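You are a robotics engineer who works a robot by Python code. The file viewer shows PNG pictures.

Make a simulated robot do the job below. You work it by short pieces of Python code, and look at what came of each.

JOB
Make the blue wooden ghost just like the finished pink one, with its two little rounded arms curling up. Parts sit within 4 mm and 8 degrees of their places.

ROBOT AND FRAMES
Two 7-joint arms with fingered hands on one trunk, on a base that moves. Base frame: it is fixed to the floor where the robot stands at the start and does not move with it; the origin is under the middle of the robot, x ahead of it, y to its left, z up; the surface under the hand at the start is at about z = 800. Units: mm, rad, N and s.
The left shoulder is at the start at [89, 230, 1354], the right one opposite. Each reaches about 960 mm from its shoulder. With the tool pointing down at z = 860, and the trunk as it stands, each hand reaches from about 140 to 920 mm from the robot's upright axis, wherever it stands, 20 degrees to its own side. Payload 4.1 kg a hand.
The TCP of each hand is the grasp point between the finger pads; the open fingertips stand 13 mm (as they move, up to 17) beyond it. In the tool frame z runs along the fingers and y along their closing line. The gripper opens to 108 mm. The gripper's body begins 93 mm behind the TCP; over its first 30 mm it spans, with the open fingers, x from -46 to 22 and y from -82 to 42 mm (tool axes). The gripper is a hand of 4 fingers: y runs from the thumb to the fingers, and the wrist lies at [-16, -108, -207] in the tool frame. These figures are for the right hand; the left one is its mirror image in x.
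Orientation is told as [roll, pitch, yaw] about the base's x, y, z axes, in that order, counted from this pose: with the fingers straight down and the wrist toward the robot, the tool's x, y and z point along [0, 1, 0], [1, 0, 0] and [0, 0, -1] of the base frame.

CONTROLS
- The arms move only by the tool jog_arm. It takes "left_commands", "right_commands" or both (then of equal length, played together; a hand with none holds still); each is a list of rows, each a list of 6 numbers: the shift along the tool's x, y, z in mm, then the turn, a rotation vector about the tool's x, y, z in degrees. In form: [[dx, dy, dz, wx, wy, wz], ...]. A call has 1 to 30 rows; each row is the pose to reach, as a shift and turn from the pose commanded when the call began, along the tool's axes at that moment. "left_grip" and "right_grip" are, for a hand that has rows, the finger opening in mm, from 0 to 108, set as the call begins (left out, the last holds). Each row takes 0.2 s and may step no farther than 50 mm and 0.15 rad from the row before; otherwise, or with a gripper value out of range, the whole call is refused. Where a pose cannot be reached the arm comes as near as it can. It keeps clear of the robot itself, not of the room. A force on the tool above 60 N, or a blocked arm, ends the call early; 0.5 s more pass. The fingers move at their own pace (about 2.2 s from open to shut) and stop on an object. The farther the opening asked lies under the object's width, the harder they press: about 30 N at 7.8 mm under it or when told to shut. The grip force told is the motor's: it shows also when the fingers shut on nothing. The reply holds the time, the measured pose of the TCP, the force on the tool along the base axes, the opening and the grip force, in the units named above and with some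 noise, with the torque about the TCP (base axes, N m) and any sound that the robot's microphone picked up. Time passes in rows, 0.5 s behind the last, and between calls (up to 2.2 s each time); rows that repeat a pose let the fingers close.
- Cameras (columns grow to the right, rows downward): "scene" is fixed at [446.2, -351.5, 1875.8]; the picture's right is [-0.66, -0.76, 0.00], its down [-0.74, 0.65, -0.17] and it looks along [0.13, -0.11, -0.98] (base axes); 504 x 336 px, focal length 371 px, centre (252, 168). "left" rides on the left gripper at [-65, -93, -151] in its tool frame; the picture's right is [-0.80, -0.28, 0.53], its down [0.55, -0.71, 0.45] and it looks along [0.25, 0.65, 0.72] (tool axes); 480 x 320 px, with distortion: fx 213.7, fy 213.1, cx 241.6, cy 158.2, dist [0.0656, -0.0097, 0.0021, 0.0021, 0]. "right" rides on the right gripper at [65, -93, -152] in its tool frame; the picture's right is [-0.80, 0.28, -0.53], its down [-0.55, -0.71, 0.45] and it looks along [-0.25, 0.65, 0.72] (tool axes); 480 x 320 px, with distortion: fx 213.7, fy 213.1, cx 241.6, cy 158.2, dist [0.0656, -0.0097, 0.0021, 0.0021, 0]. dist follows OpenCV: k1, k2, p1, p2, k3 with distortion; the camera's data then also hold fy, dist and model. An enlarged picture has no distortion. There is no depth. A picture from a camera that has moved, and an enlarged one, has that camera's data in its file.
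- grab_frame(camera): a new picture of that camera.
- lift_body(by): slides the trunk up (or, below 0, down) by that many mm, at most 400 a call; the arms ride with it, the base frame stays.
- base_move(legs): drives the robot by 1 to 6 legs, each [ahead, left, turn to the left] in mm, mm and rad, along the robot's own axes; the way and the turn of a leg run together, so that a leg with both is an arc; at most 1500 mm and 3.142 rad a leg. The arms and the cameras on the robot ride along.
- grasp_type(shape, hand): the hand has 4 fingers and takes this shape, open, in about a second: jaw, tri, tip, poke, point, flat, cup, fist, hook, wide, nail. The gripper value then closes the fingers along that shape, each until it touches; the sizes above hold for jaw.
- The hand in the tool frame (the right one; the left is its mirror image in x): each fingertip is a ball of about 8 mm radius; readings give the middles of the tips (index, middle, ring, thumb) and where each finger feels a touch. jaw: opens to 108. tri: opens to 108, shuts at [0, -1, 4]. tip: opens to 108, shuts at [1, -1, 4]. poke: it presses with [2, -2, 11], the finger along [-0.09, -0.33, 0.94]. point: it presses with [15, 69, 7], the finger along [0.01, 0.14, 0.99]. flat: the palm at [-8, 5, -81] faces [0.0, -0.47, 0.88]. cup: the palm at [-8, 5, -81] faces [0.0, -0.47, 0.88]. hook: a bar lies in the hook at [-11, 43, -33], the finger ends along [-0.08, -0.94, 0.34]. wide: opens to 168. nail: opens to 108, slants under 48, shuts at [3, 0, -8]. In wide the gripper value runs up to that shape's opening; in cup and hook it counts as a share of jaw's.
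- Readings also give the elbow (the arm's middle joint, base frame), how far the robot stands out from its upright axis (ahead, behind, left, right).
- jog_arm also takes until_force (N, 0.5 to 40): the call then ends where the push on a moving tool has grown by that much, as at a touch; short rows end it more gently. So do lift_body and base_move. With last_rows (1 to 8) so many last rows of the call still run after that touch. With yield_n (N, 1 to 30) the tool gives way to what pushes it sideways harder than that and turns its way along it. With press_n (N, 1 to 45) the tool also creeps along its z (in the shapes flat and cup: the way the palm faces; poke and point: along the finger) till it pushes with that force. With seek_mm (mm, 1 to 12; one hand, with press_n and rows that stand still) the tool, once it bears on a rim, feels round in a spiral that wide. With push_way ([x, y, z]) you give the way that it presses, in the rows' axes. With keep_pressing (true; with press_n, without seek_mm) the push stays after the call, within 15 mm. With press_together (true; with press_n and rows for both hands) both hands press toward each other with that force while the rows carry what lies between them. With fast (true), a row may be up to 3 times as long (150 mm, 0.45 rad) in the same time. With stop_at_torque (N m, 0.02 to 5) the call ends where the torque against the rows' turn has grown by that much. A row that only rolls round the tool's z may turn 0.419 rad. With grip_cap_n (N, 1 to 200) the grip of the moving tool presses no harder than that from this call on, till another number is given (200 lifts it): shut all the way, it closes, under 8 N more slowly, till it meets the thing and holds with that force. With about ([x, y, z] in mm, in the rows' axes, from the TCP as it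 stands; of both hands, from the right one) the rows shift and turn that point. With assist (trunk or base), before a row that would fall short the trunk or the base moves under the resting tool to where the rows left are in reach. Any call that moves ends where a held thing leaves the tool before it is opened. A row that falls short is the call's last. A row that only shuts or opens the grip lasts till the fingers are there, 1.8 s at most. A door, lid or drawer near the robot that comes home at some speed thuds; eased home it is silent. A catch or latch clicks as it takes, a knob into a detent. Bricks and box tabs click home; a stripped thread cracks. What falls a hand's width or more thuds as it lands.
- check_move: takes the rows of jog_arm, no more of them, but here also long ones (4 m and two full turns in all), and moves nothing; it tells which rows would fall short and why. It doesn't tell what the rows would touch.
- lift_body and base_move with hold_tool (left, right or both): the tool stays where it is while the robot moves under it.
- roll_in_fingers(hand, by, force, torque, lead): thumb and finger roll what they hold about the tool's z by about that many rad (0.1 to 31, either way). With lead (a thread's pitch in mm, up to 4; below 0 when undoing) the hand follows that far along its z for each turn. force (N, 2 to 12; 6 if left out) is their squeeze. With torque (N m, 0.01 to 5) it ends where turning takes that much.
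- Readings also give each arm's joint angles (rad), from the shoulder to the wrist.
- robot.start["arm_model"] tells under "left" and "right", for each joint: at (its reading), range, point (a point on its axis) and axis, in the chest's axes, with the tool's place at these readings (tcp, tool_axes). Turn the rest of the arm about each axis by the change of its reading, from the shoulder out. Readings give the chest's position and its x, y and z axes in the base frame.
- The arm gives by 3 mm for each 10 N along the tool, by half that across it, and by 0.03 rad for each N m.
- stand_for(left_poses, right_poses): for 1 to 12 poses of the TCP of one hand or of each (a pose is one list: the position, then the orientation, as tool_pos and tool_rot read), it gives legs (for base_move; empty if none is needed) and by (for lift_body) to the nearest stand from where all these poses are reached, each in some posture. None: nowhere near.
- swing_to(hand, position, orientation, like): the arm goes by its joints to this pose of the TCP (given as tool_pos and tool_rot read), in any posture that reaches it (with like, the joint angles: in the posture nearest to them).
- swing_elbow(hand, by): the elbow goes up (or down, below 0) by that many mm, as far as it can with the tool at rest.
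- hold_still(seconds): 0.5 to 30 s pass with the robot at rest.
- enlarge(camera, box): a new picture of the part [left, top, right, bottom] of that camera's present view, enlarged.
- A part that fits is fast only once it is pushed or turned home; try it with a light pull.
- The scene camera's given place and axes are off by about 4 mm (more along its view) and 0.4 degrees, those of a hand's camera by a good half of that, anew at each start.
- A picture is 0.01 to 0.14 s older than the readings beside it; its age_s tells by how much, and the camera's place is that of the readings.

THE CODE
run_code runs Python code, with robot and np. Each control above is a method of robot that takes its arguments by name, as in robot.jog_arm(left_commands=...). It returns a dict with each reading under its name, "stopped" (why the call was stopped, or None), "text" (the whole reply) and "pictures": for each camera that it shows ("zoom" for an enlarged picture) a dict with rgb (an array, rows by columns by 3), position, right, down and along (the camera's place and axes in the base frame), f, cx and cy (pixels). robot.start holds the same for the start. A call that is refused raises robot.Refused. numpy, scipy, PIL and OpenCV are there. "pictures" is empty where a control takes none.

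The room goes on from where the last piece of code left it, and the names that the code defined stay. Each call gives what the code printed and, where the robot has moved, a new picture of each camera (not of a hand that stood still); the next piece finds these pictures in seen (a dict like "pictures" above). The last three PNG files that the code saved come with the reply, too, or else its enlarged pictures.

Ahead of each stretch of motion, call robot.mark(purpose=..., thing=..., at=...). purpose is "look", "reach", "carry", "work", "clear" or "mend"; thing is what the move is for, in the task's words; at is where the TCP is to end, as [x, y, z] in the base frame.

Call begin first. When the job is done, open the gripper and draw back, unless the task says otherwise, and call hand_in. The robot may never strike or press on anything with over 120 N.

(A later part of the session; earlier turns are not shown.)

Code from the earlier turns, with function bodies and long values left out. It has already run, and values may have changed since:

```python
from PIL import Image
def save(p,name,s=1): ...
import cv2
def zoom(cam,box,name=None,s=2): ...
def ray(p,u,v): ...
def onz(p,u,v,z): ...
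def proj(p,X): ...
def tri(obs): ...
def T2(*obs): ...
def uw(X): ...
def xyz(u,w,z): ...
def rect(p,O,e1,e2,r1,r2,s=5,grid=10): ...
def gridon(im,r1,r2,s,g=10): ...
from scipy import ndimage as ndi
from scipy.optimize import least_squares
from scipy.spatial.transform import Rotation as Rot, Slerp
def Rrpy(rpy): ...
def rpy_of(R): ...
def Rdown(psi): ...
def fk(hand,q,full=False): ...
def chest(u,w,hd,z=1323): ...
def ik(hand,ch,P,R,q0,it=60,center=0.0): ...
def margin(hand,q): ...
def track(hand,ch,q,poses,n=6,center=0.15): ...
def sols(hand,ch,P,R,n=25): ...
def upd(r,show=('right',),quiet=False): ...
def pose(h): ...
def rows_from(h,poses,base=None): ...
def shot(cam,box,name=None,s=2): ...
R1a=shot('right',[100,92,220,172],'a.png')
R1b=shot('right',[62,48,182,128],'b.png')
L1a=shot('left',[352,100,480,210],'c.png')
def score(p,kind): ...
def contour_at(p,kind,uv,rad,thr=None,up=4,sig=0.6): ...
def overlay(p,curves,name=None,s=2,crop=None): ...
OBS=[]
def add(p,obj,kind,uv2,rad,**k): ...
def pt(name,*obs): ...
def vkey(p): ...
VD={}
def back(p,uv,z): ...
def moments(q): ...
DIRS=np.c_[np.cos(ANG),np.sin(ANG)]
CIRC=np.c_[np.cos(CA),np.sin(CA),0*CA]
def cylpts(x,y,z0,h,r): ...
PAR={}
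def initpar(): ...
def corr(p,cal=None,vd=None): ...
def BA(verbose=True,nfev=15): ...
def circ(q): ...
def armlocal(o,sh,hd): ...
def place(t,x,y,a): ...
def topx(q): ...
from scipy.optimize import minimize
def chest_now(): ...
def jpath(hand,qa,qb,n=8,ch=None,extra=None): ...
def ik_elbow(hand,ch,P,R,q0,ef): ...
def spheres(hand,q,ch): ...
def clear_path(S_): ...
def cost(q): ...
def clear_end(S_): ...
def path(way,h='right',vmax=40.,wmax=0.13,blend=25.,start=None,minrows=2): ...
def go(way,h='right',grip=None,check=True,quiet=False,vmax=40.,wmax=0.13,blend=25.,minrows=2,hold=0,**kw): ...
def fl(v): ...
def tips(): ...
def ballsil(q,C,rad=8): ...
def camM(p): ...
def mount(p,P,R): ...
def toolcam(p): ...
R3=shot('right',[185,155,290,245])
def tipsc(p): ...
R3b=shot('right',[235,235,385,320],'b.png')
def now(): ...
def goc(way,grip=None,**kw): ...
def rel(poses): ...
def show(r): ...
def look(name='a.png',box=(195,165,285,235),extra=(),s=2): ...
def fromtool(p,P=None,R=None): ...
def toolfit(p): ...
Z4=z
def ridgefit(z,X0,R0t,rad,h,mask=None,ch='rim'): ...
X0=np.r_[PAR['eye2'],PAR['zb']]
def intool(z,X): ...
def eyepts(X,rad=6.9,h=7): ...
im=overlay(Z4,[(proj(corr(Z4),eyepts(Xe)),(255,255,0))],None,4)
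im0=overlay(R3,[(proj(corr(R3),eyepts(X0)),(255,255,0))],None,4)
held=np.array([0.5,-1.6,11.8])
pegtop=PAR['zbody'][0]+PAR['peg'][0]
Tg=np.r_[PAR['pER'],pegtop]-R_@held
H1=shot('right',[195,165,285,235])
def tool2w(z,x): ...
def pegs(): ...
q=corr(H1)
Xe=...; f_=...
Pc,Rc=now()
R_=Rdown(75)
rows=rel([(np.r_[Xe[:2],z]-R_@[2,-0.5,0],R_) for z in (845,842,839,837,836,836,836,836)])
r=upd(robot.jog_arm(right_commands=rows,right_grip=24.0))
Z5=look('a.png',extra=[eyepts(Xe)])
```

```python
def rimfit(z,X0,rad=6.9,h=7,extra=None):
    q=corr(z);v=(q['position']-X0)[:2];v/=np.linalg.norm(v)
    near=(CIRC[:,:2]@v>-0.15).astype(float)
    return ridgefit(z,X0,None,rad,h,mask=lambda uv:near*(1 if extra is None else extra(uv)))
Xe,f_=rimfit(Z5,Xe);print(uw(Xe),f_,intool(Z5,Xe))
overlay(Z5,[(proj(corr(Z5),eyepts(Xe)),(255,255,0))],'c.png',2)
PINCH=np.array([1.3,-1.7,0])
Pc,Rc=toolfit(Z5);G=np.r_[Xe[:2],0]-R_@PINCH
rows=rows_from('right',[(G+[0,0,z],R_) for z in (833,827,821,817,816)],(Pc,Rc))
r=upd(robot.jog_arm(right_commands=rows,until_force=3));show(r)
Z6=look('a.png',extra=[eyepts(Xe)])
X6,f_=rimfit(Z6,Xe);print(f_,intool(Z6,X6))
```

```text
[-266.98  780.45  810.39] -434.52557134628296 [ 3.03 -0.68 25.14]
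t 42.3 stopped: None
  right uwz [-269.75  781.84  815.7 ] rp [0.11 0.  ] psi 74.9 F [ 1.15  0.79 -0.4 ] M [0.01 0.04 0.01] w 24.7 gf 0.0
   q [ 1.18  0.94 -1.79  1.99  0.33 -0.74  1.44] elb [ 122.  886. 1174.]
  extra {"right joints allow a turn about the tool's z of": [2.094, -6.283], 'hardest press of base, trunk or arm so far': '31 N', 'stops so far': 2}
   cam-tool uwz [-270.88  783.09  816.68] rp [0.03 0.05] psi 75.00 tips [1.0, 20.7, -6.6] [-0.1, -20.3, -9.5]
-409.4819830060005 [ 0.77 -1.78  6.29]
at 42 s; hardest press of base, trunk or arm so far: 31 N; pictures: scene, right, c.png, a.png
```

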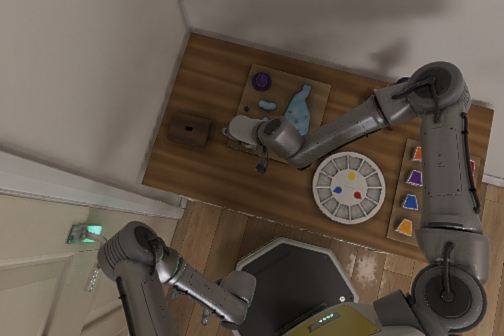

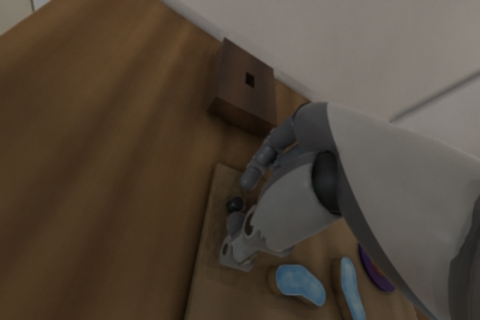

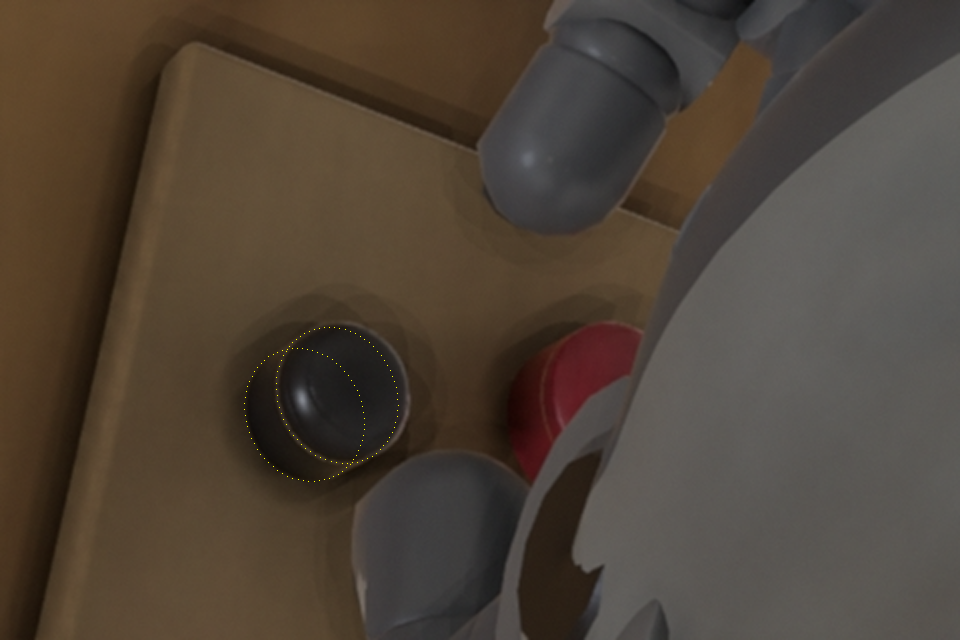

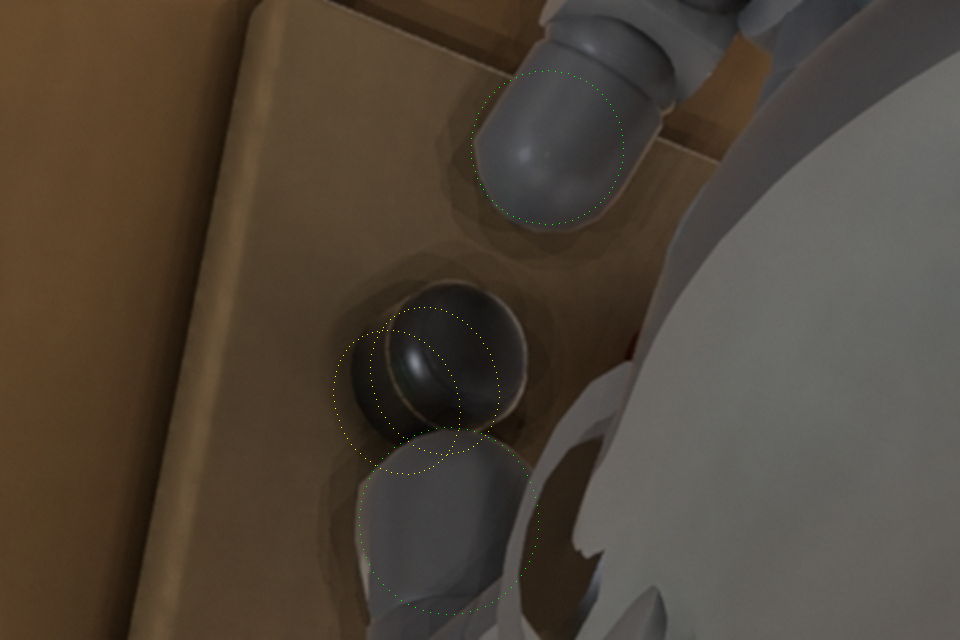

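```python
r=upd(robot.jog_arm(right_commands=[[0]*6]*4,press_n=3));show(r)
r=upd(robot.jog_arm(right_commands=[[0]*6],press_n=3,right_grip=0.0,grip_cap_n=6));show(r)
Z7=look('a.png')
X7,f_=rimfit(Z7,X6,extra=lambda uv:uv[:,1]<380);print(f_,intool(Z7,X7))
```

```text
t 43.5 stopped: None
  right uwz [-268.25  781.9   812.1 ] rp [ 0.11 -0.11] psi 74.9 F [0.42 0.08 0.2 ] M [-0.02  0.05 -0.01] w 24.7 gf 0.0
   q [ 1.16  0.94 -1.79  1.98  0.33 -0.74  1.44] elb [ 123.  886. 1169.]
  extra {'left_mean force': [-0.3, 0.02, -0.05], 'right_mean force': [-0.01, 0.14, -0.15], "right joints allow a turn about the tool's z of": [2.094, -6.283], 'hardest press of base, trunk or arm so far': '31 N', 'stops so far': 2}
   cam-tool uwz [-269.58  782.39  811.8 ] rp [ 0.03 -0.02] psi 75.09 tips [1.0, 20.7, -6.6] [-0.1, -20.3, -9.5]
t 45.2 stopped: None
  right uwz [-268.33  781.96  811.7 ] rp [ 0.11 -0.11] psi 74.9 F [ 0.85 -0.71  1.8 ] M [-0.03  0.01 -0.03] w 9.4 gf 6.3
   q [ 1.16  0.94 -1.79  1.97  0.33 -0.73  1.44] elb [ 122.  886. 1171.]
  extra {'right_touch': [[2.3, 6.3, -5.9], None, None, [1.8, -7.9, -5.7]], "right joints allow a turn about the tool's z of": [2.094, -6.283], 'hardest press of base, trunk or arm so far': '31 N', 'stops so far': 2}
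   cam-tool uwz [-269.78  782.48  811.41] rp [ 0.03 -0.03] psi 75.10 tips [2.7, 11.1, -6.9] [0.6, -13.8, -8.8]
-208.83200277388096 [ 1.13 -2.22  1.02]
at 45 s; hardest press of base, trunk or arm so far: 31 N; pictures: scene, right, a.png
```

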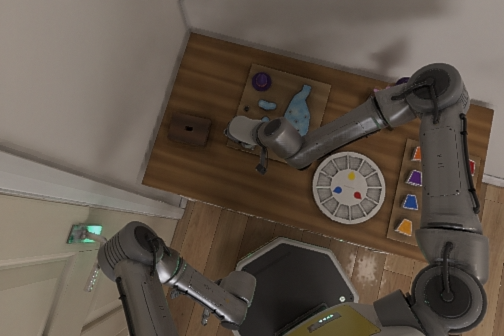

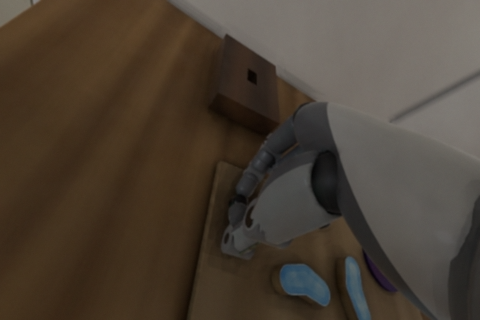

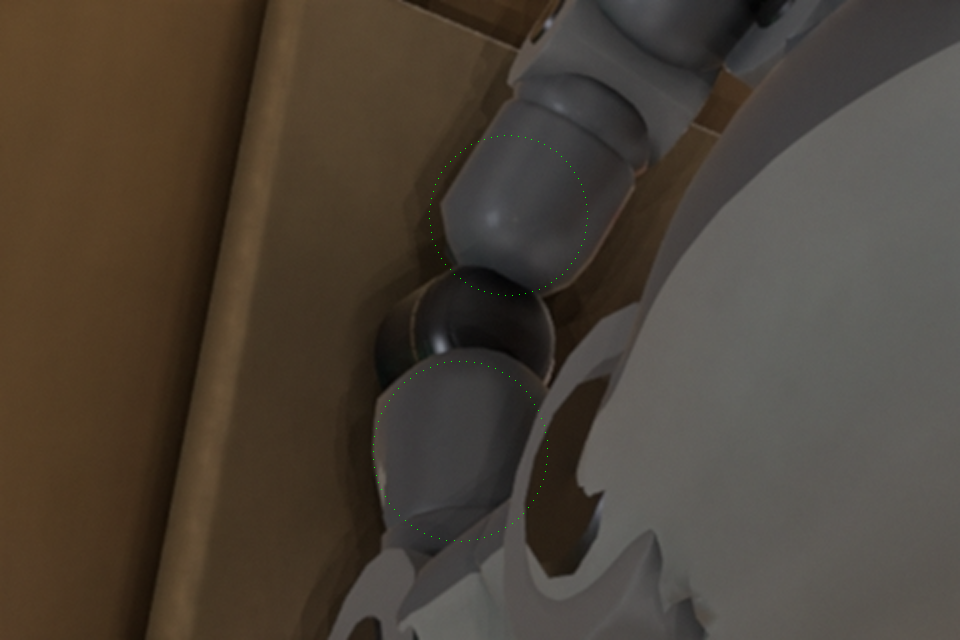

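```python
r=upd(robot.jog_arm(right_commands=[[0]*6]*7,press_n=5,right_grip=19.0));show(r)
Z8a=look('b.png')
r=upd(robot.jog_arm(right_commands=[[0]*6],press_n=5,right_grip=0.0,grip_cap_n=6));show(r)
Z8=look('a.png')
```

```text
t 47.7 stopped: None
  right uwz [-268.98  781.19  808.3 ] rp [ 0.   -0.29] psi 74.9 F [0.38 1.44 4.4 ] M [ 0.05  0.07 -0.01] w 20.3 gf 0.1
   q [ 1.15  0.93 -1.78  1.97  0.32 -0.73  1.44] elb [ 124.  889. 1169.]
  extra {'left_mean force': [-0.1, 0.09, -0.24], 'right_mean force': [0.37, -0.47, 3.46], 'right_touch': [[5.5, 14.6, -0.3], None, None, None], "right joints allow a turn about the tool's z of": [2.094, -6.283], 'hardest press of base, trunk or arm so far': '31 N', 'stops so far': 2}
   cam-tool uwz [-269.88  782.27  809.4 ] rp [ 0.09 -0.18] psi 75.13 tips [1.9, 17.1, -7.5] [0.6, -17.9, -9.0]
t 49.0 stopped: None
  right uwz [-269.12  780.81  808.  ] rp [ 0.   -0.23] psi 74.9 F [-0.98  1.4   3.9 ] M [ 0.01  0.04 -0.01] w 11.1 gf 6.1
   q [ 1.15  0.93 -1.78  1.97  0.32 -0.73  1.44] elb [ 123.  883. 1170.]
  extra {'right_touch': [[4.4, 8.6, -5.1], None, None, [2.2, -5.9, -8.2]], "right joints allow a turn about the tool's z of": [2.094, -6.283], 'hardest press of base, trunk or arm so far': '31 N', 'stops so far': 2}
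   cam-tool uwz [-270.07  781.85  809.16] rp [ 0.12 -0.12] psi 75.15 tips [2.2, 13.1, -8.0] [0.7, -12.3, -8.8]
at 49 s; hardest press of base, trunk or arm so far: 31 N; pictures: scene, b.png, a.png
```

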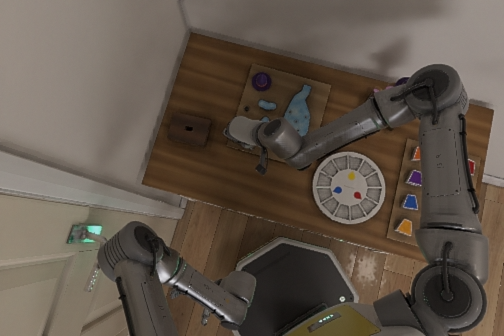

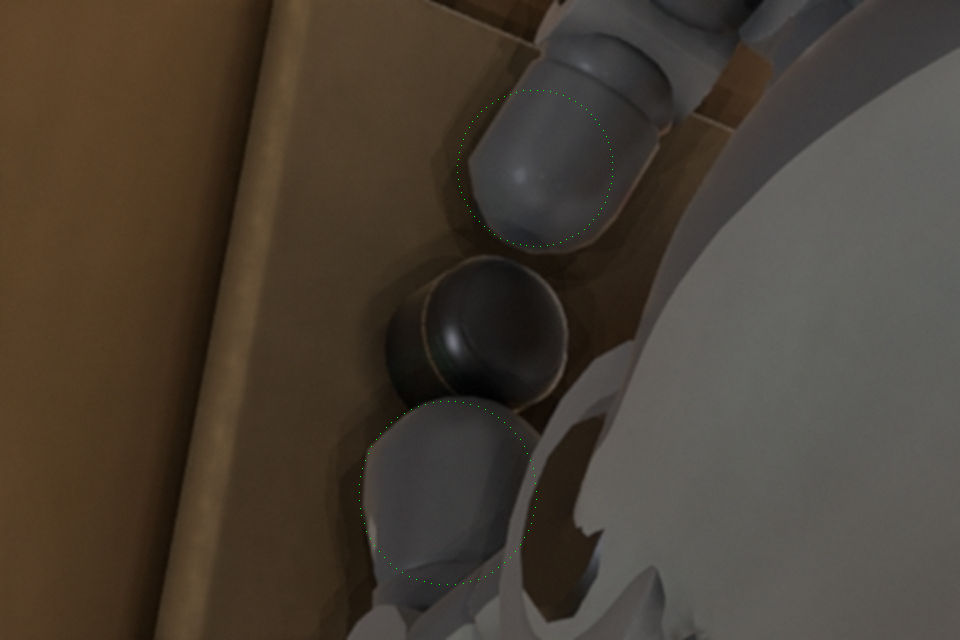

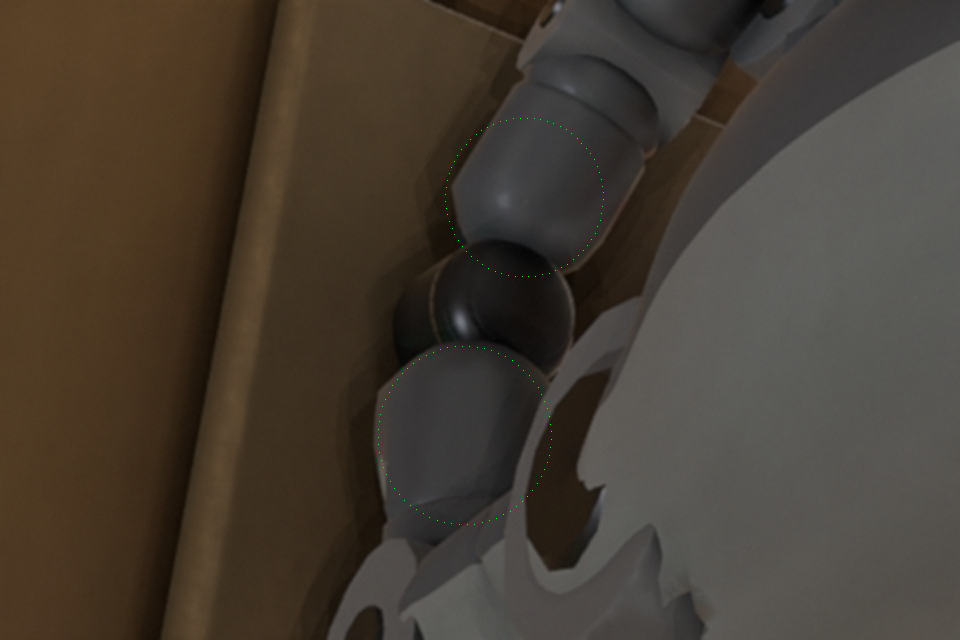

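```python
X8,f_=rimfit(Z8,X7,extra=lambda uv:uv[:,1]<340);print(f_,intool(Z8,X8))
robot.mark(purpose='carry',thing='eye',at=fl(np.r_[PAR['pER'],823]))
r=upd(robot.jog_arm(right_commands=[[0,0,-d,0,0,0] for d in (2,6,13,21,29)]));show(r)
Z9=look('a.png')
im=np.hstack([cv2.resize(z['rgb'][90:230,170:320],None,fx=4,fy=4,interpolation=cv2.INTER_CUBIC) for z in (Z8,Z9)]);Image.fromarray(im).save('b.png')
```

```text
-204.94125938415527 [ 1.1  -0.18 -1.23]
t 50.7 stopped: stopped in row 5 (right hand): the held thing left the tool; the commanded pose is now the measured one
  right uwz [-270.68  784.55  827.7 ] rp [ 0.17 -0.06] psi 75.0 F [ 0.29 -1.17 -0.4 ] M [-0.03 -0.03  0.01] w 0.0 gf 2.8
   q [ 1.19  0.96 -1.78  2.01  0.36 -0.75  1.42] elb [ 121.  889. 1183.]
  extra {"right joints allow a turn about the tool's z of": [2.094, -6.283], 'hardest press of base, trunk or arm so far': '31 N', 'stops so far': 2, 'stopped in row 5 (right hand)': 'the held thing left the tool; the commanded pose is now the measured one'}
   cam-tool uwz [-269.58  783.34  827.11] rp [0.07 0.06] psi 75.08 tips [2.9, 7.8, -6.7] [2.1, -6.8, -8.9]
at 51 s; hardest press of base, trunk or arm so far: 31 N; pictures: scene, right, a.png, b.png
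```

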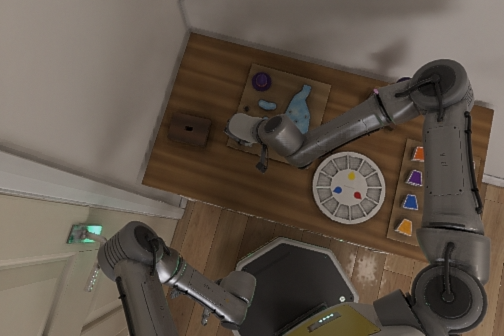

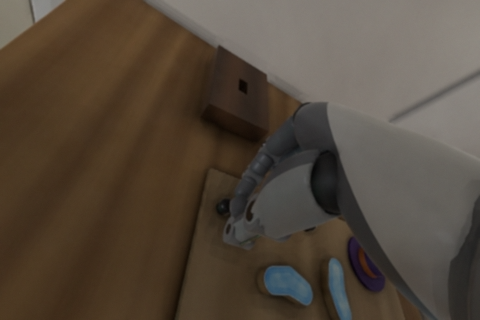

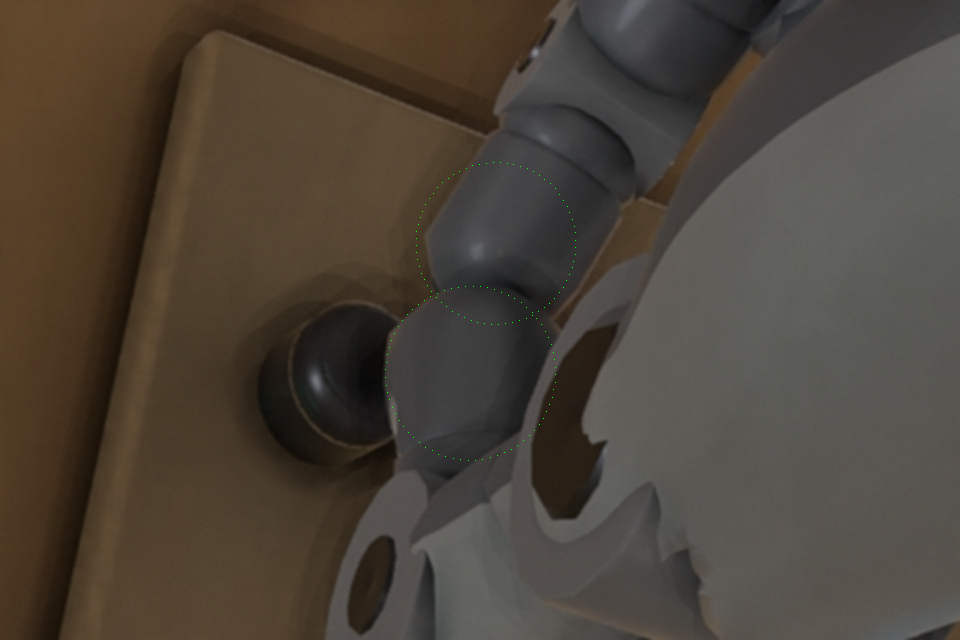

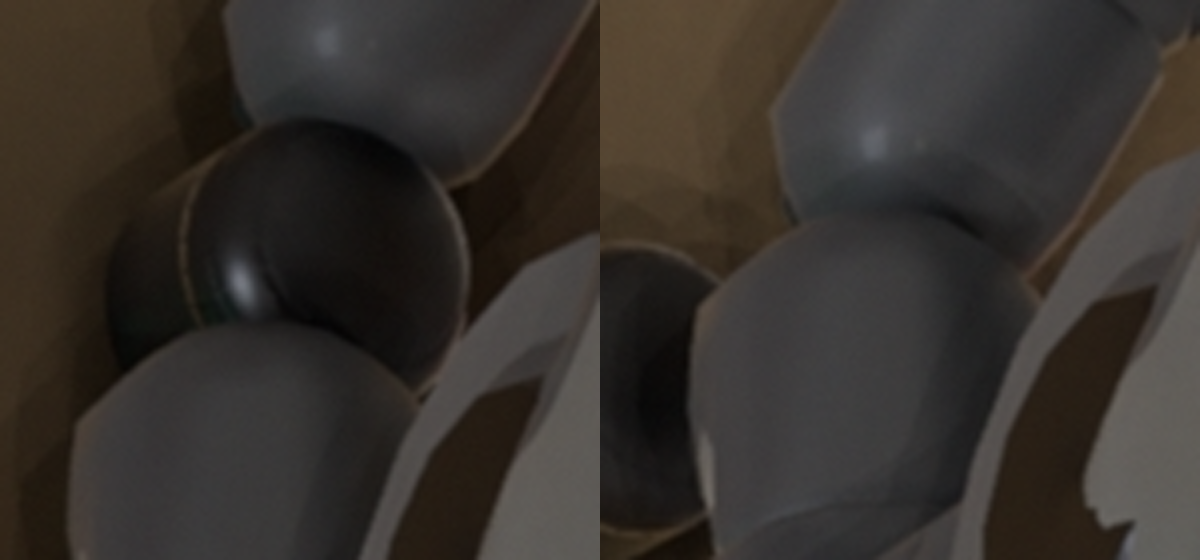

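```python
q=corr(Z8a)
Xa,f_=rimfit(Z8a,X8,extra=lambda uv:uv[:,1]<392);print(intool(Z8a,Xa),f_)
for rad in (6.6,6.8,7.0,7.2): print(rad,round(rimfit(Z5,Xe,rad,7)[1]),round(rimfit(Z8a,Xa,rad,7,extra=lambda uv:uv[:,1]<392)[1]))
rim=Xa+[0,0,7]
def boost(z):
    a=np.asarray(z['rgb']).astype(np.float32)/255;return dict(z,rgb=(np.clip(a*2.2,0,1)**0.7*255).astype(np.uint8))
cur=[(proj(q,CIRC*6.9+rim),(255,255,0))]+[(proj(q,CIRC*6.9+rim-[0,0,h]),c) for h,c in ((5,(255,0,0)),(6,(0,255,0)),(7,(0,255,255)))]
cur+=[(proj(q,CIRC*6.9*np.sqrt(1-(h/3.5)**2)+rim+[0,0,h]),(255,0,255)) for h in (2,3)]
im=overlay(boost(Z8a),cur,None,8);Image.fromarray(im[900:1800,1400:2450]).save('a.png')
im=cv2.resize(boost(R1b)['rgb'][50:115,40:170],None,fx=8,fy=8,interpolation=cv2.INTER_CUBIC);Image.fromarray(im).save('b.png')
zn=shot('right',[222,172,267,222]);save(boost(zn),'c.png',2)
```

```text
[ 1.09 -2.21 -0.99] -262.3569779396057
6.6 -370 -264
6.8 -436 -266
7.0 -418 -260
7.2 -343 -247
at 51 s; hardest press of base, trunk or arm so far: 31 N; pictures: a.png, b.png, c.png
```

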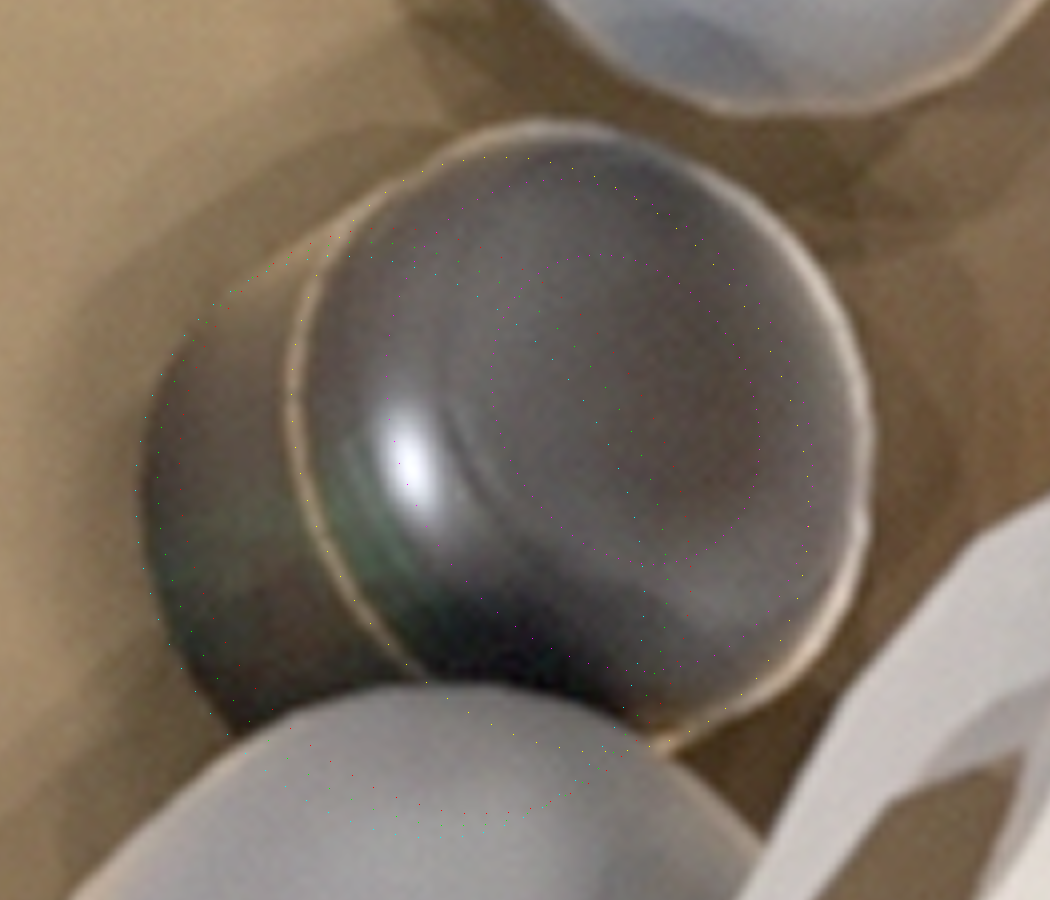

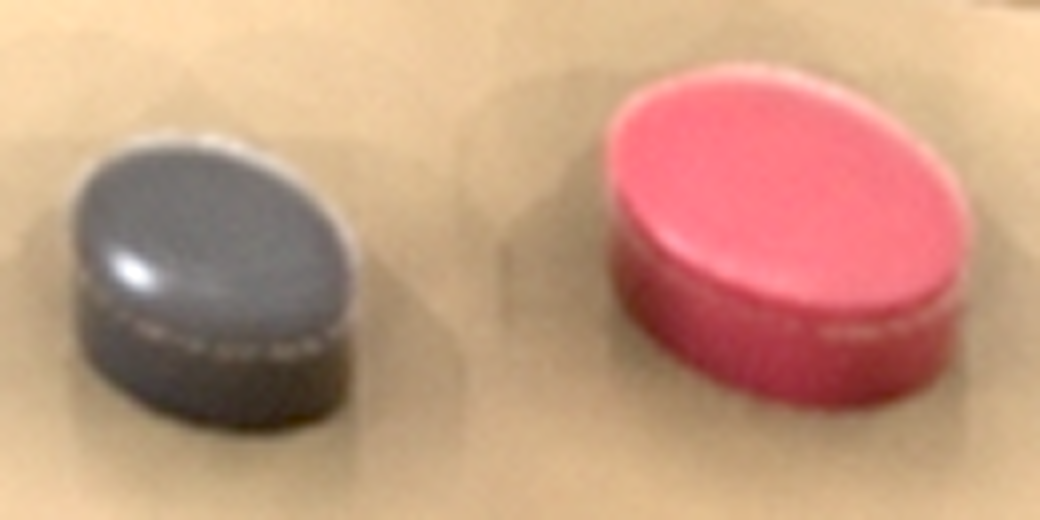

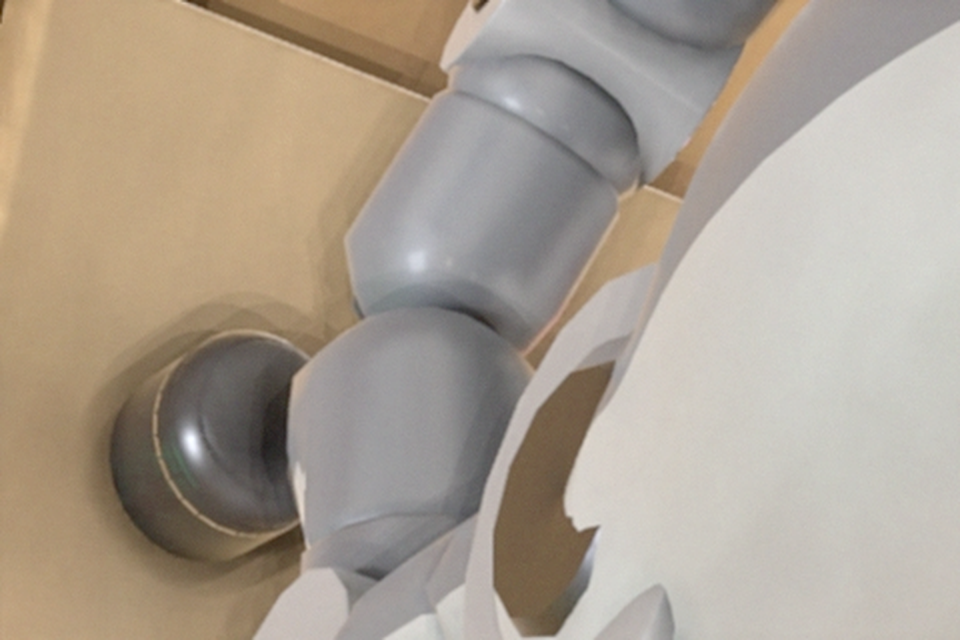

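```python
X9,f_=rimfit(Z9,X8,extra=lambda uv:uv[:,0]<380);print(f_,intool(Z9,X9),uw(X9),uw(X8))
Rn=Rdown(75)@Rot.from_euler('x',-3,degrees=True).as_matrix()
HN=np.array([1.1,-0.6,-0.6])   # eye's bottom centre in the tool when the nails stand on the board
Pc,Rc=toolfit(Z9);G=X9-Rn@HN
robot.mark(purpose='mend',thing='eye',at=fl(G))
ps=[(Pc,Rc),(Pc,Rc),(G+[0,0,17],Rn),(G+[0,0,15],Rn),(G+[0,0,10],Rn),(G+[0,0,6],Rn),(G+[0,0,4],Rn)]
r=upd(robot.jog_arm(right_commands=rows_from('right',ps,(Pc,Rc)),right_grip=21.0));show(r)
Z10=look('a.png');X10,f_=rimfit(Z10,X9,extra=lambda uv:uv[:,1]<405);print(f_,intool(Z10,X10))
```

```text
-401.4336894452572 [ 5.27 -2.74 16.73] [-268.28  777.52  810.39] [-270.17  780.74  810.39]
t 53.1 stopped: None
  right uwz [-267.93  777.43  813.7 ] rp [ 0.17 -2.92] psi 75.0 F [-0.2  -0.11 -0.9 ] M [0.02 0.01 0.  ] w 21.1 gf 0.1
   q [ 1.11  0.95 -1.74  2.    0.24 -0.75  1.46] elb [ 136.  883. 1158.]
  extra {"right joints allow a turn about the tool's z of": [1.92, -5.934], 'hardest press of base, trunk or arm so far': '31 N', 'stops so far': 2}
   cam-tool uwz [-268.19  778.47  814.93] rp [ 0.01 -2.98] psi 75.04 tips [1.7, 17.9, -6.8] [-0.6, -18.9, -10.4]
-343.7297086715698 [-0.16  0.2   4.56]
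at 53 s; hardest press of base, trunk or arm so far: 31 N; pictures: scene, right, a.png
```

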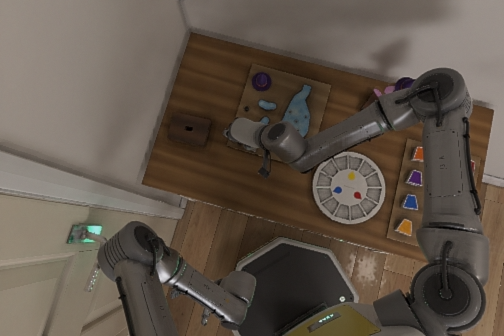

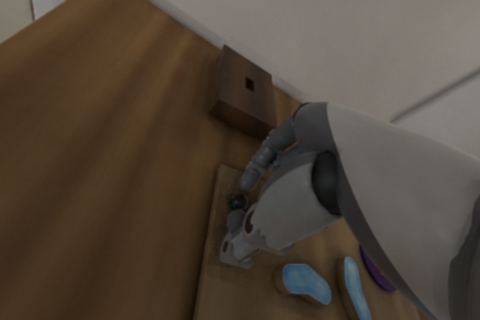

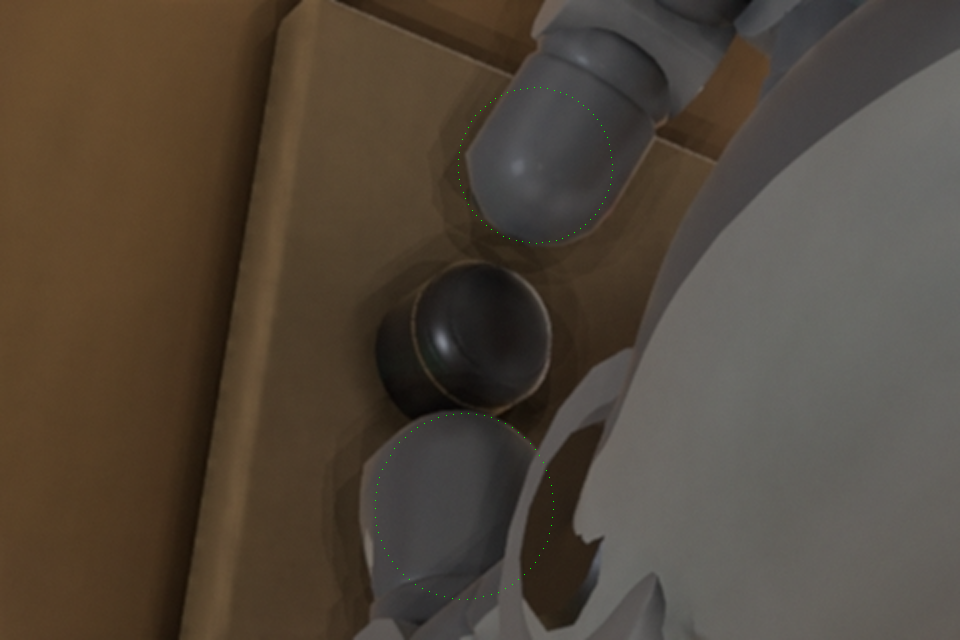

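```python
rows=[[-0.8*min(1,d/2),0.5*min(1,d/2),d,0,0,0] for d in np.arange(1,9,0.75)]
r=upd(robot.jog_arm(right_commands=rows,until_force=1.5));show(r)
Z11=look('a.png');X11,f_=rimfit(Z11,X10,extra=lambda uv:uv[:,1]<395);print(f_,intool(Z11,X11))
print(uw(np.array(r['left_elbow'])))
```

```text
t 56.0 stopped: stopped in row 11 (right hand): the force on the tool changed by as much as was asked; the commanded pose now lies on the row's line, as far along as the tool got
  right uwz [-269.66  778.26  809.8 ] rp [ 0.17 -2.92] psi 75.0 F [0.26 0.55 1.4 ] M [-0.01 -0.01 -0.01] w 20.3 gf 0.1
   q [ 1.09  0.94 -1.74  1.98  0.23 -0.75  1.46] elb [ 135.  883. 1151.]
  extra {'right_touch': [None, None, None, [5.4, -15.3, 0.2]], "right joints allow a turn about the tool's z of": [2.094, -5.934], 'hardest press of base, trunk or arm so far': '31 N', 'stops so far': 2, 'stopped in row 11 (right hand)': "the force on the tool changed by as much as was asked; the commanded pose now lies on the row's line, as far along as the tool got"}
   cam-tool uwz [-269.26  778.44  809.55] rp [ 0.07 -2.86] psi 75.02 tips [1.7, 17.9, -6.8] [-0.6, -18.9, -10.4]
-369.5389311313629 [-0.09 -0.3  -0.85]
[-404.91  428.08 1082.6 ]
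at 56 s; hardest press of base, trunk or arm so far: 31 N; pictures: scene, right, a.png
```

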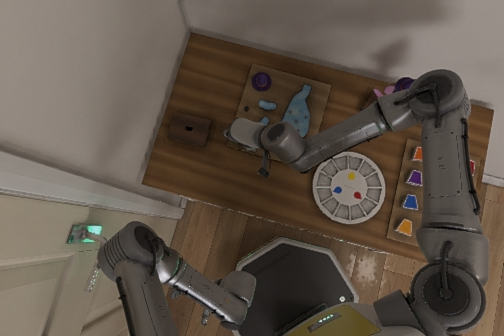

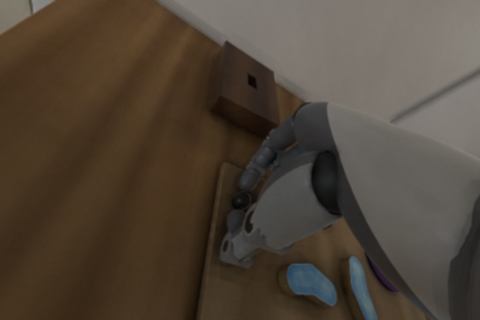

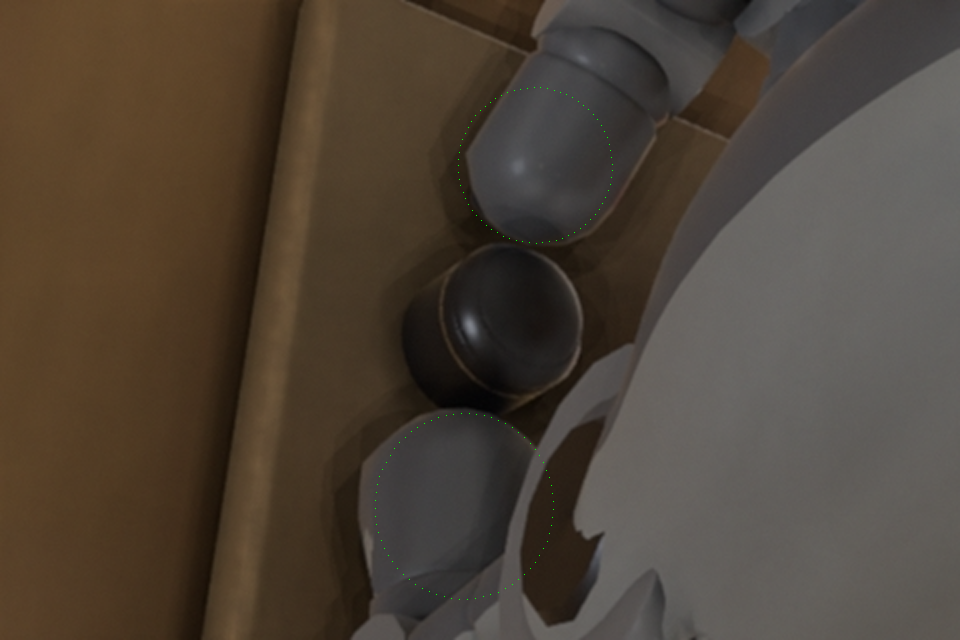

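```python
r=upd(robot.jog_arm(right_commands=[[0,0,-0.3,0,0,0]],right_grip=0.0,grip_cap_n=2));show(r)
Za=shot('right',[215,175,265,220])
r=upd(robot.jog_arm(right_commands=[[0,0,d,0,0,0] for d in (1,2,2.5,2.5,1,-1,-3,-5)]));show(r)
Zb=shot('right',[215,175,265,220])
def strip(zs,name='a.png',sl=np.s_[:,110:370],s=1.6):
    Image.fromarray(np.hstack([cv2.resize(boost(z)['rgb'][sl],None,fx=s,fy=s,interpolation=cv2.INTER_CUBIC) for z in zs])).save(name)
strip([Za,Zb])
```

```text
t 57.1 stopped: None
  right uwz [-269.62  779.21  808.6 ] rp [ 0.11 -2.92] psi 75.0 F [-0.79  0.79  0.8 ] M [-0.02  0.02  0.01] w 9.6 gf 1.3
   q [ 1.09  0.94 -1.74  1.98  0.23 -0.75  1.45] elb [ 133.  881. 1153.]
  extra {'right_touch': [[1.8, 6.2, -5.1], None, None, [0.4, -6.9, -8.2]], "right joints allow a turn about the tool's z of": [2.094, -5.934], 'hardest press of base, trunk or arm so far': '31 N', 'stops so far': 2}
   cam-tool uwz [-269.42  779.41  809.16] rp [ 0.01 -2.88] psi 74.99 tips [1.9, 12.4, -6.6] [1.2, -14.1, -8.8]
t 59.0 stopped: None
  right uwz [-269.23  777.84  814.2 ] rp [ 0.11 -2.92] psi 75.0 F [ 1.19 -0.21  0.5 ] M [0.02 0.03 0.  ] w 9.7 gf 2.1
   q [ 1.1   0.95 -1.73  1.99  0.24 -0.75  1.45] elb [ 137.  886. 1156.]
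  extra {'right_touch': [[1.9, 6.9, -7.1], None, None, [1.0, -6.7, -8.1]], "right joints allow a turn about the tool's z of": [2.094, -5.934], 'hardest press of base, trunk or arm so far': '31 N', 'stops so far': 2}
   cam-tool uwz [-268.83  779.43  814.25] rp [ 0.04 -3.07] psi 75.00 tips [1.9, 12.4, -6.6] [1.2, -14.1, -8.8]
at 59 s; hardest press of base, trunk or arm so far: 31 N; pictures: scene, right, a.png
```

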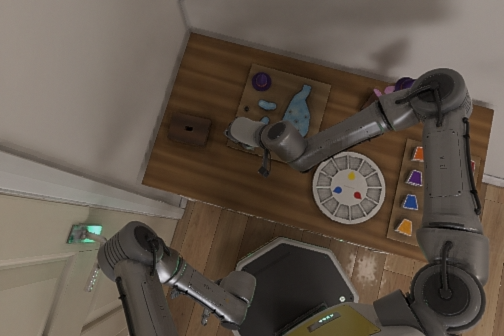

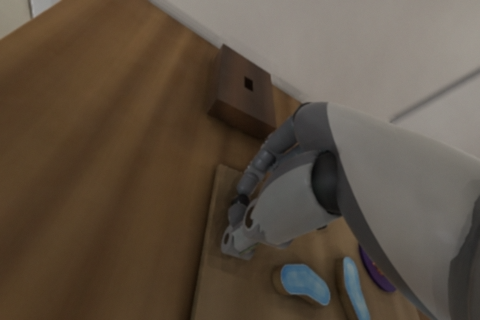

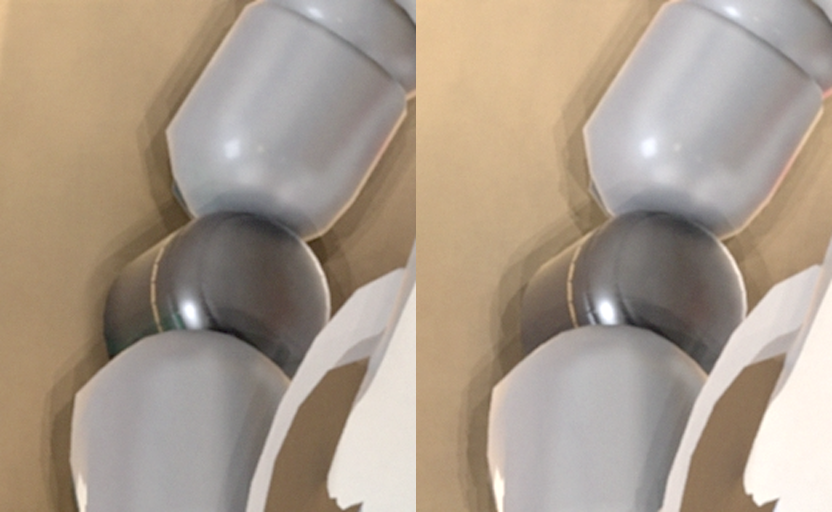

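```python
r=upd(robot.hold_still(seconds=1.5));show(r)
Zc=shot('right',[215,175,265,220])
strip([Za,Zb,Zc])
def shift(a,b,sl):
    A=cv2.GaussianBlur(a['rgb'][sl].astype(np.float32).mean(2),(0,0),1);B=cv2.GaussianBlur(b['rgb'][sl].astype(np.float32).mean(2),(0,0),1)
    M=np.eye(2,3,dtype=np.float32);cc,M=cv2.findTransformECC(A,B,M,cv2.MOTION_TRANSLATION);return M[:,2],cc
print(Za['f'],shift(Za,Zb,np.s_[150:200,195:240]),shift(Zb,Zc,np.s_[150:200,195:240]))
```

```text
t 60.5 stopped: None
  right uwz [-269.11  778.    814.  ] rp [ 0.11 -2.92] psi 74.9 F [ 0.33  0.13 -0.3 ] M [-0.   -0.02  0.  ] w 9.7 gf 1.9
   q [ 1.1   0.95 -1.73  1.99  0.24 -0.75  1.45] elb [ 137.  886. 1156.]
  extra {'left_mean force': [-0.18, -0.04, -0.06], 'right_mean force': [0.02, 0.01, 0.11], 'right_touch': [[1.1, 6.7, -6.2], None, None, [0.7, -6.8, -8.0]], 'hardest press of base, trunk or arm so far': '31 N', 'stops so far': 2}
   cam-tool uwz [-268.71  779.62  813.98] rp [ 0.06 -3.04] psi 74.97 tips [1.9, 12.4, -6.6] [1.2, -14.1, -8.8]
1530.2 (array([ 0.3 , -0.41], dtype=float32), 0.9812530417225539) (array([ 0.07, -0.04], dtype=float32), 0.9983886589729933)
at 61 s; hardest press of base, trunk or arm so far: 31 N; pictures: scene, a.png
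```

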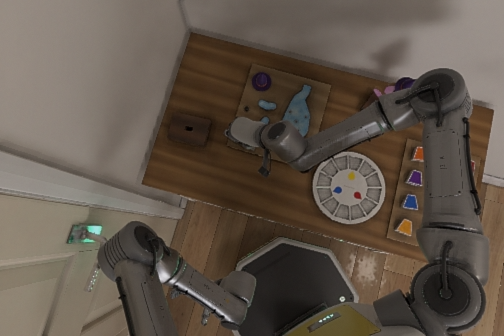

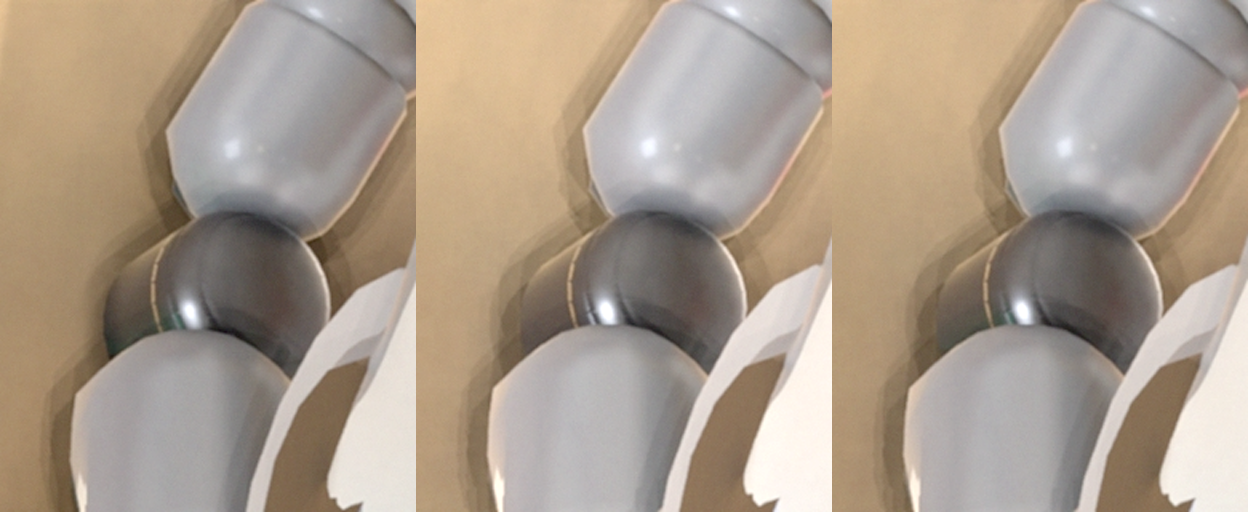

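```python
def resample(c,step=1.0):
    c=np.vstack([c,c[:1]]);s=np.r_[0,np.cumsum(np.linalg.norm(np.diff(c,axis=0),axis=1))];t=np.arange(0,s[-1],0.25)
    f=np.c_[np.interp(t,s,c[:,0]),np.interp(t,s,c[:,1])];f=ndi.gaussian_filter1d(f,2.0,axis=0,mode='wrap')
    tg=ndi.gaussian_filter1d(np.roll(f,-1,0)-np.roll(f,1,0),3,axis=0,mode='wrap');tg/=np.linalg.norm(tg,axis=1)[:,None]
    n=np.c_[tg[:,1],-tg[:,0]]
    if ((f-f.mean(0))*n).sum()<0: n=-n
    k=int(step/0.25);return f[::k],n[::k]
def template(o,view):
    c=[c for p,n,c in OBS if n==o and p is view][0];z=PAR['zbody' if o=='body' else 'zarm'][0]
    f,n=resample(back(corr(view),c,z)[:,:2]);return np.c_[f,np.full(len(f),z)],np.c_[n,np.zeros(len(f))]
TP={'body':template('body',R1a),'arm1':template('arm1',L1a),'arm2':template('arm2',R3b)}
def edges(z,q,X,N,rng_=3.0,kind='blue',minc=28):
    s=cv2.GaussianBlur(score(z,kind),(0,0),0.6);H,Wd=s.shape
    t=np.arange(-rng_-1.6,rng_+1.61,0.1);uv=proj(q,X[:,None,:]+t[None,:,None]*N[:,None,:])
    ok=(uv[...,0].min(1)>1)&(uv[...,0].max(1)<Wd-1)&(uv[...,1].min(1)>1)&(uv[...,1].max(1)<H-1)
    v=ndi.map_coordinates(s,[uv[...,1]-.5,uv[...,0]-.5],order=1,mode='nearest')
    out=[];idx=[]
    for i in np.where(ok)[0]:
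        d=v[i,:-32]-v[i,32:]; d2=v[i,10:-22]-v[i,22:-10]; k=int((d*0.3+d2).argmax())+16
        hi=v[i,k-14:k-7].mean();lo=v[i,k+7:k+14].mean()
        if hi-lo<minc or hi<8 or lo>-6: continue
        m=(hi+lo)/2;seg=v[i,k-8:k+9];j=np.where((seg[:-1]>=m)&(seg[1:]<m))[0]
        if len(j)!=1: continue
        j=j[0];fr=(seg[j]-m)/(seg[j]-seg[j+1]);kk=k-8+j
        out.append(uv[i,kk]*(1-fr)+uv[i,kk+1]*fr);idx.append(i)
    return np.array(out).reshape(-1,2),np.array(idx,int)
def locate(zs,objs,pegn=(),sig=(1.5,1.5,1.5,2.5,2.5,2.5),name=None,verbose=True):
    k=vkey(zs[0]);d=VD.get(k,np.zeros(6)).copy();b=0.
    for rg_ in (4.0,1.5,0.8):
        data=[];pg=[]
        for z in zs:
            q=corr(z,vd={k:d})
            for o in objs:
                X,N=TP[o];uv,ix=edges(z,q,X,N,rg_)
                if len(ix): data.append((z,uv,X[ix],N[ix]))
        if rg_<2:
            for z,n in pegn:
                q=corr(z,vd={k:d});X=cylpts(*PAR[n],PAR['zbody'][0],*PAR['peg']);u=proj(q,X)
                c=contour_at(z,'peg',u.mean(0),np.ptp(u,axis=0).max()*0.5+5);pg.append((z,X,(c@DIRS.T).max(0),c))
        def res(x):
            o_=[]
            for z,uv,X,N in data:
                q=corr(z,vd={k:x[:6]});o_.append((((back(q,uv,X[0,2])-X)*N).sum(1)-x[6])/0.35)
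            for z,X,h,c in pg:
                q=corr(z,vd={k:x[:6]});mm=((X[0]-q['position'])@q['along'])/q['f'];e=((proj(q,X)@DIRS.T).max(0)-h)*mm;o_.append((e-e.mean())/0.2)
            return np.concatenate(o_+[x[:6]/sig,[x[6]/0.1]])
        s=least_squares(res,np.r_[d,b],loss='cauchy',f_scale=1.5 if rg_<2 else 4);d=s.x[:6];b=s.x[6]
    VD[k]=d
    if verbose: print('locate: n',sum(len(a[1]) for a in data),'rms mm %.2f'%(np.sqrt(np.mean(s.fun[:-7]**2))*0.35),'d',d,'bias %.2f'%b)
    if name:
        z=zs[0];q=corr(z);overlay(z,[(a[1],(255,0,0)) for a in data if a[0] is z]+[proj(q,TP[o][0]) for o in objs]+[proj(q,X) for X in pegs()],name,2)
    return d
Zw=shot('right',[255,235,405,320])
locate([Zw],['arm1','arm2'],name='a.png')
Pc,Rc=toolfit(Zw);print(uw(Pc))
Xh0=tool2w(Zc,[0.3,0,-0.5]);Xh0[2]=PAR['zb'][0]+5.0
Xh,f_=rimfit(Zc,Xh0,extra=lambda uv:uv[:,1]<395);held=intool(Zc,Xh);print(f_,held)
im=overlay(boost(Zc),[(proj(corr(Zc),np.vstack([CIRC*6.9+Xh,CIRC*6.9+Xh+[0,0,7]])),(255,0,0))],None,3);Image.fromarray(im[250:850,400:1100]).save('b.png')
```

```text
locate: n 259 rms mm 0.11 d [ 0.98 -0.94  0.3  -0.14  1.3  -0.35] bias -0.10
[-269.67  780.45  814.89]
-177.57306146621704 [-0.28 -1.97 -0.61]
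at 61 s; hardest press of base, trunk or arm so far: 31 N; pictures: a.png, b.png
```

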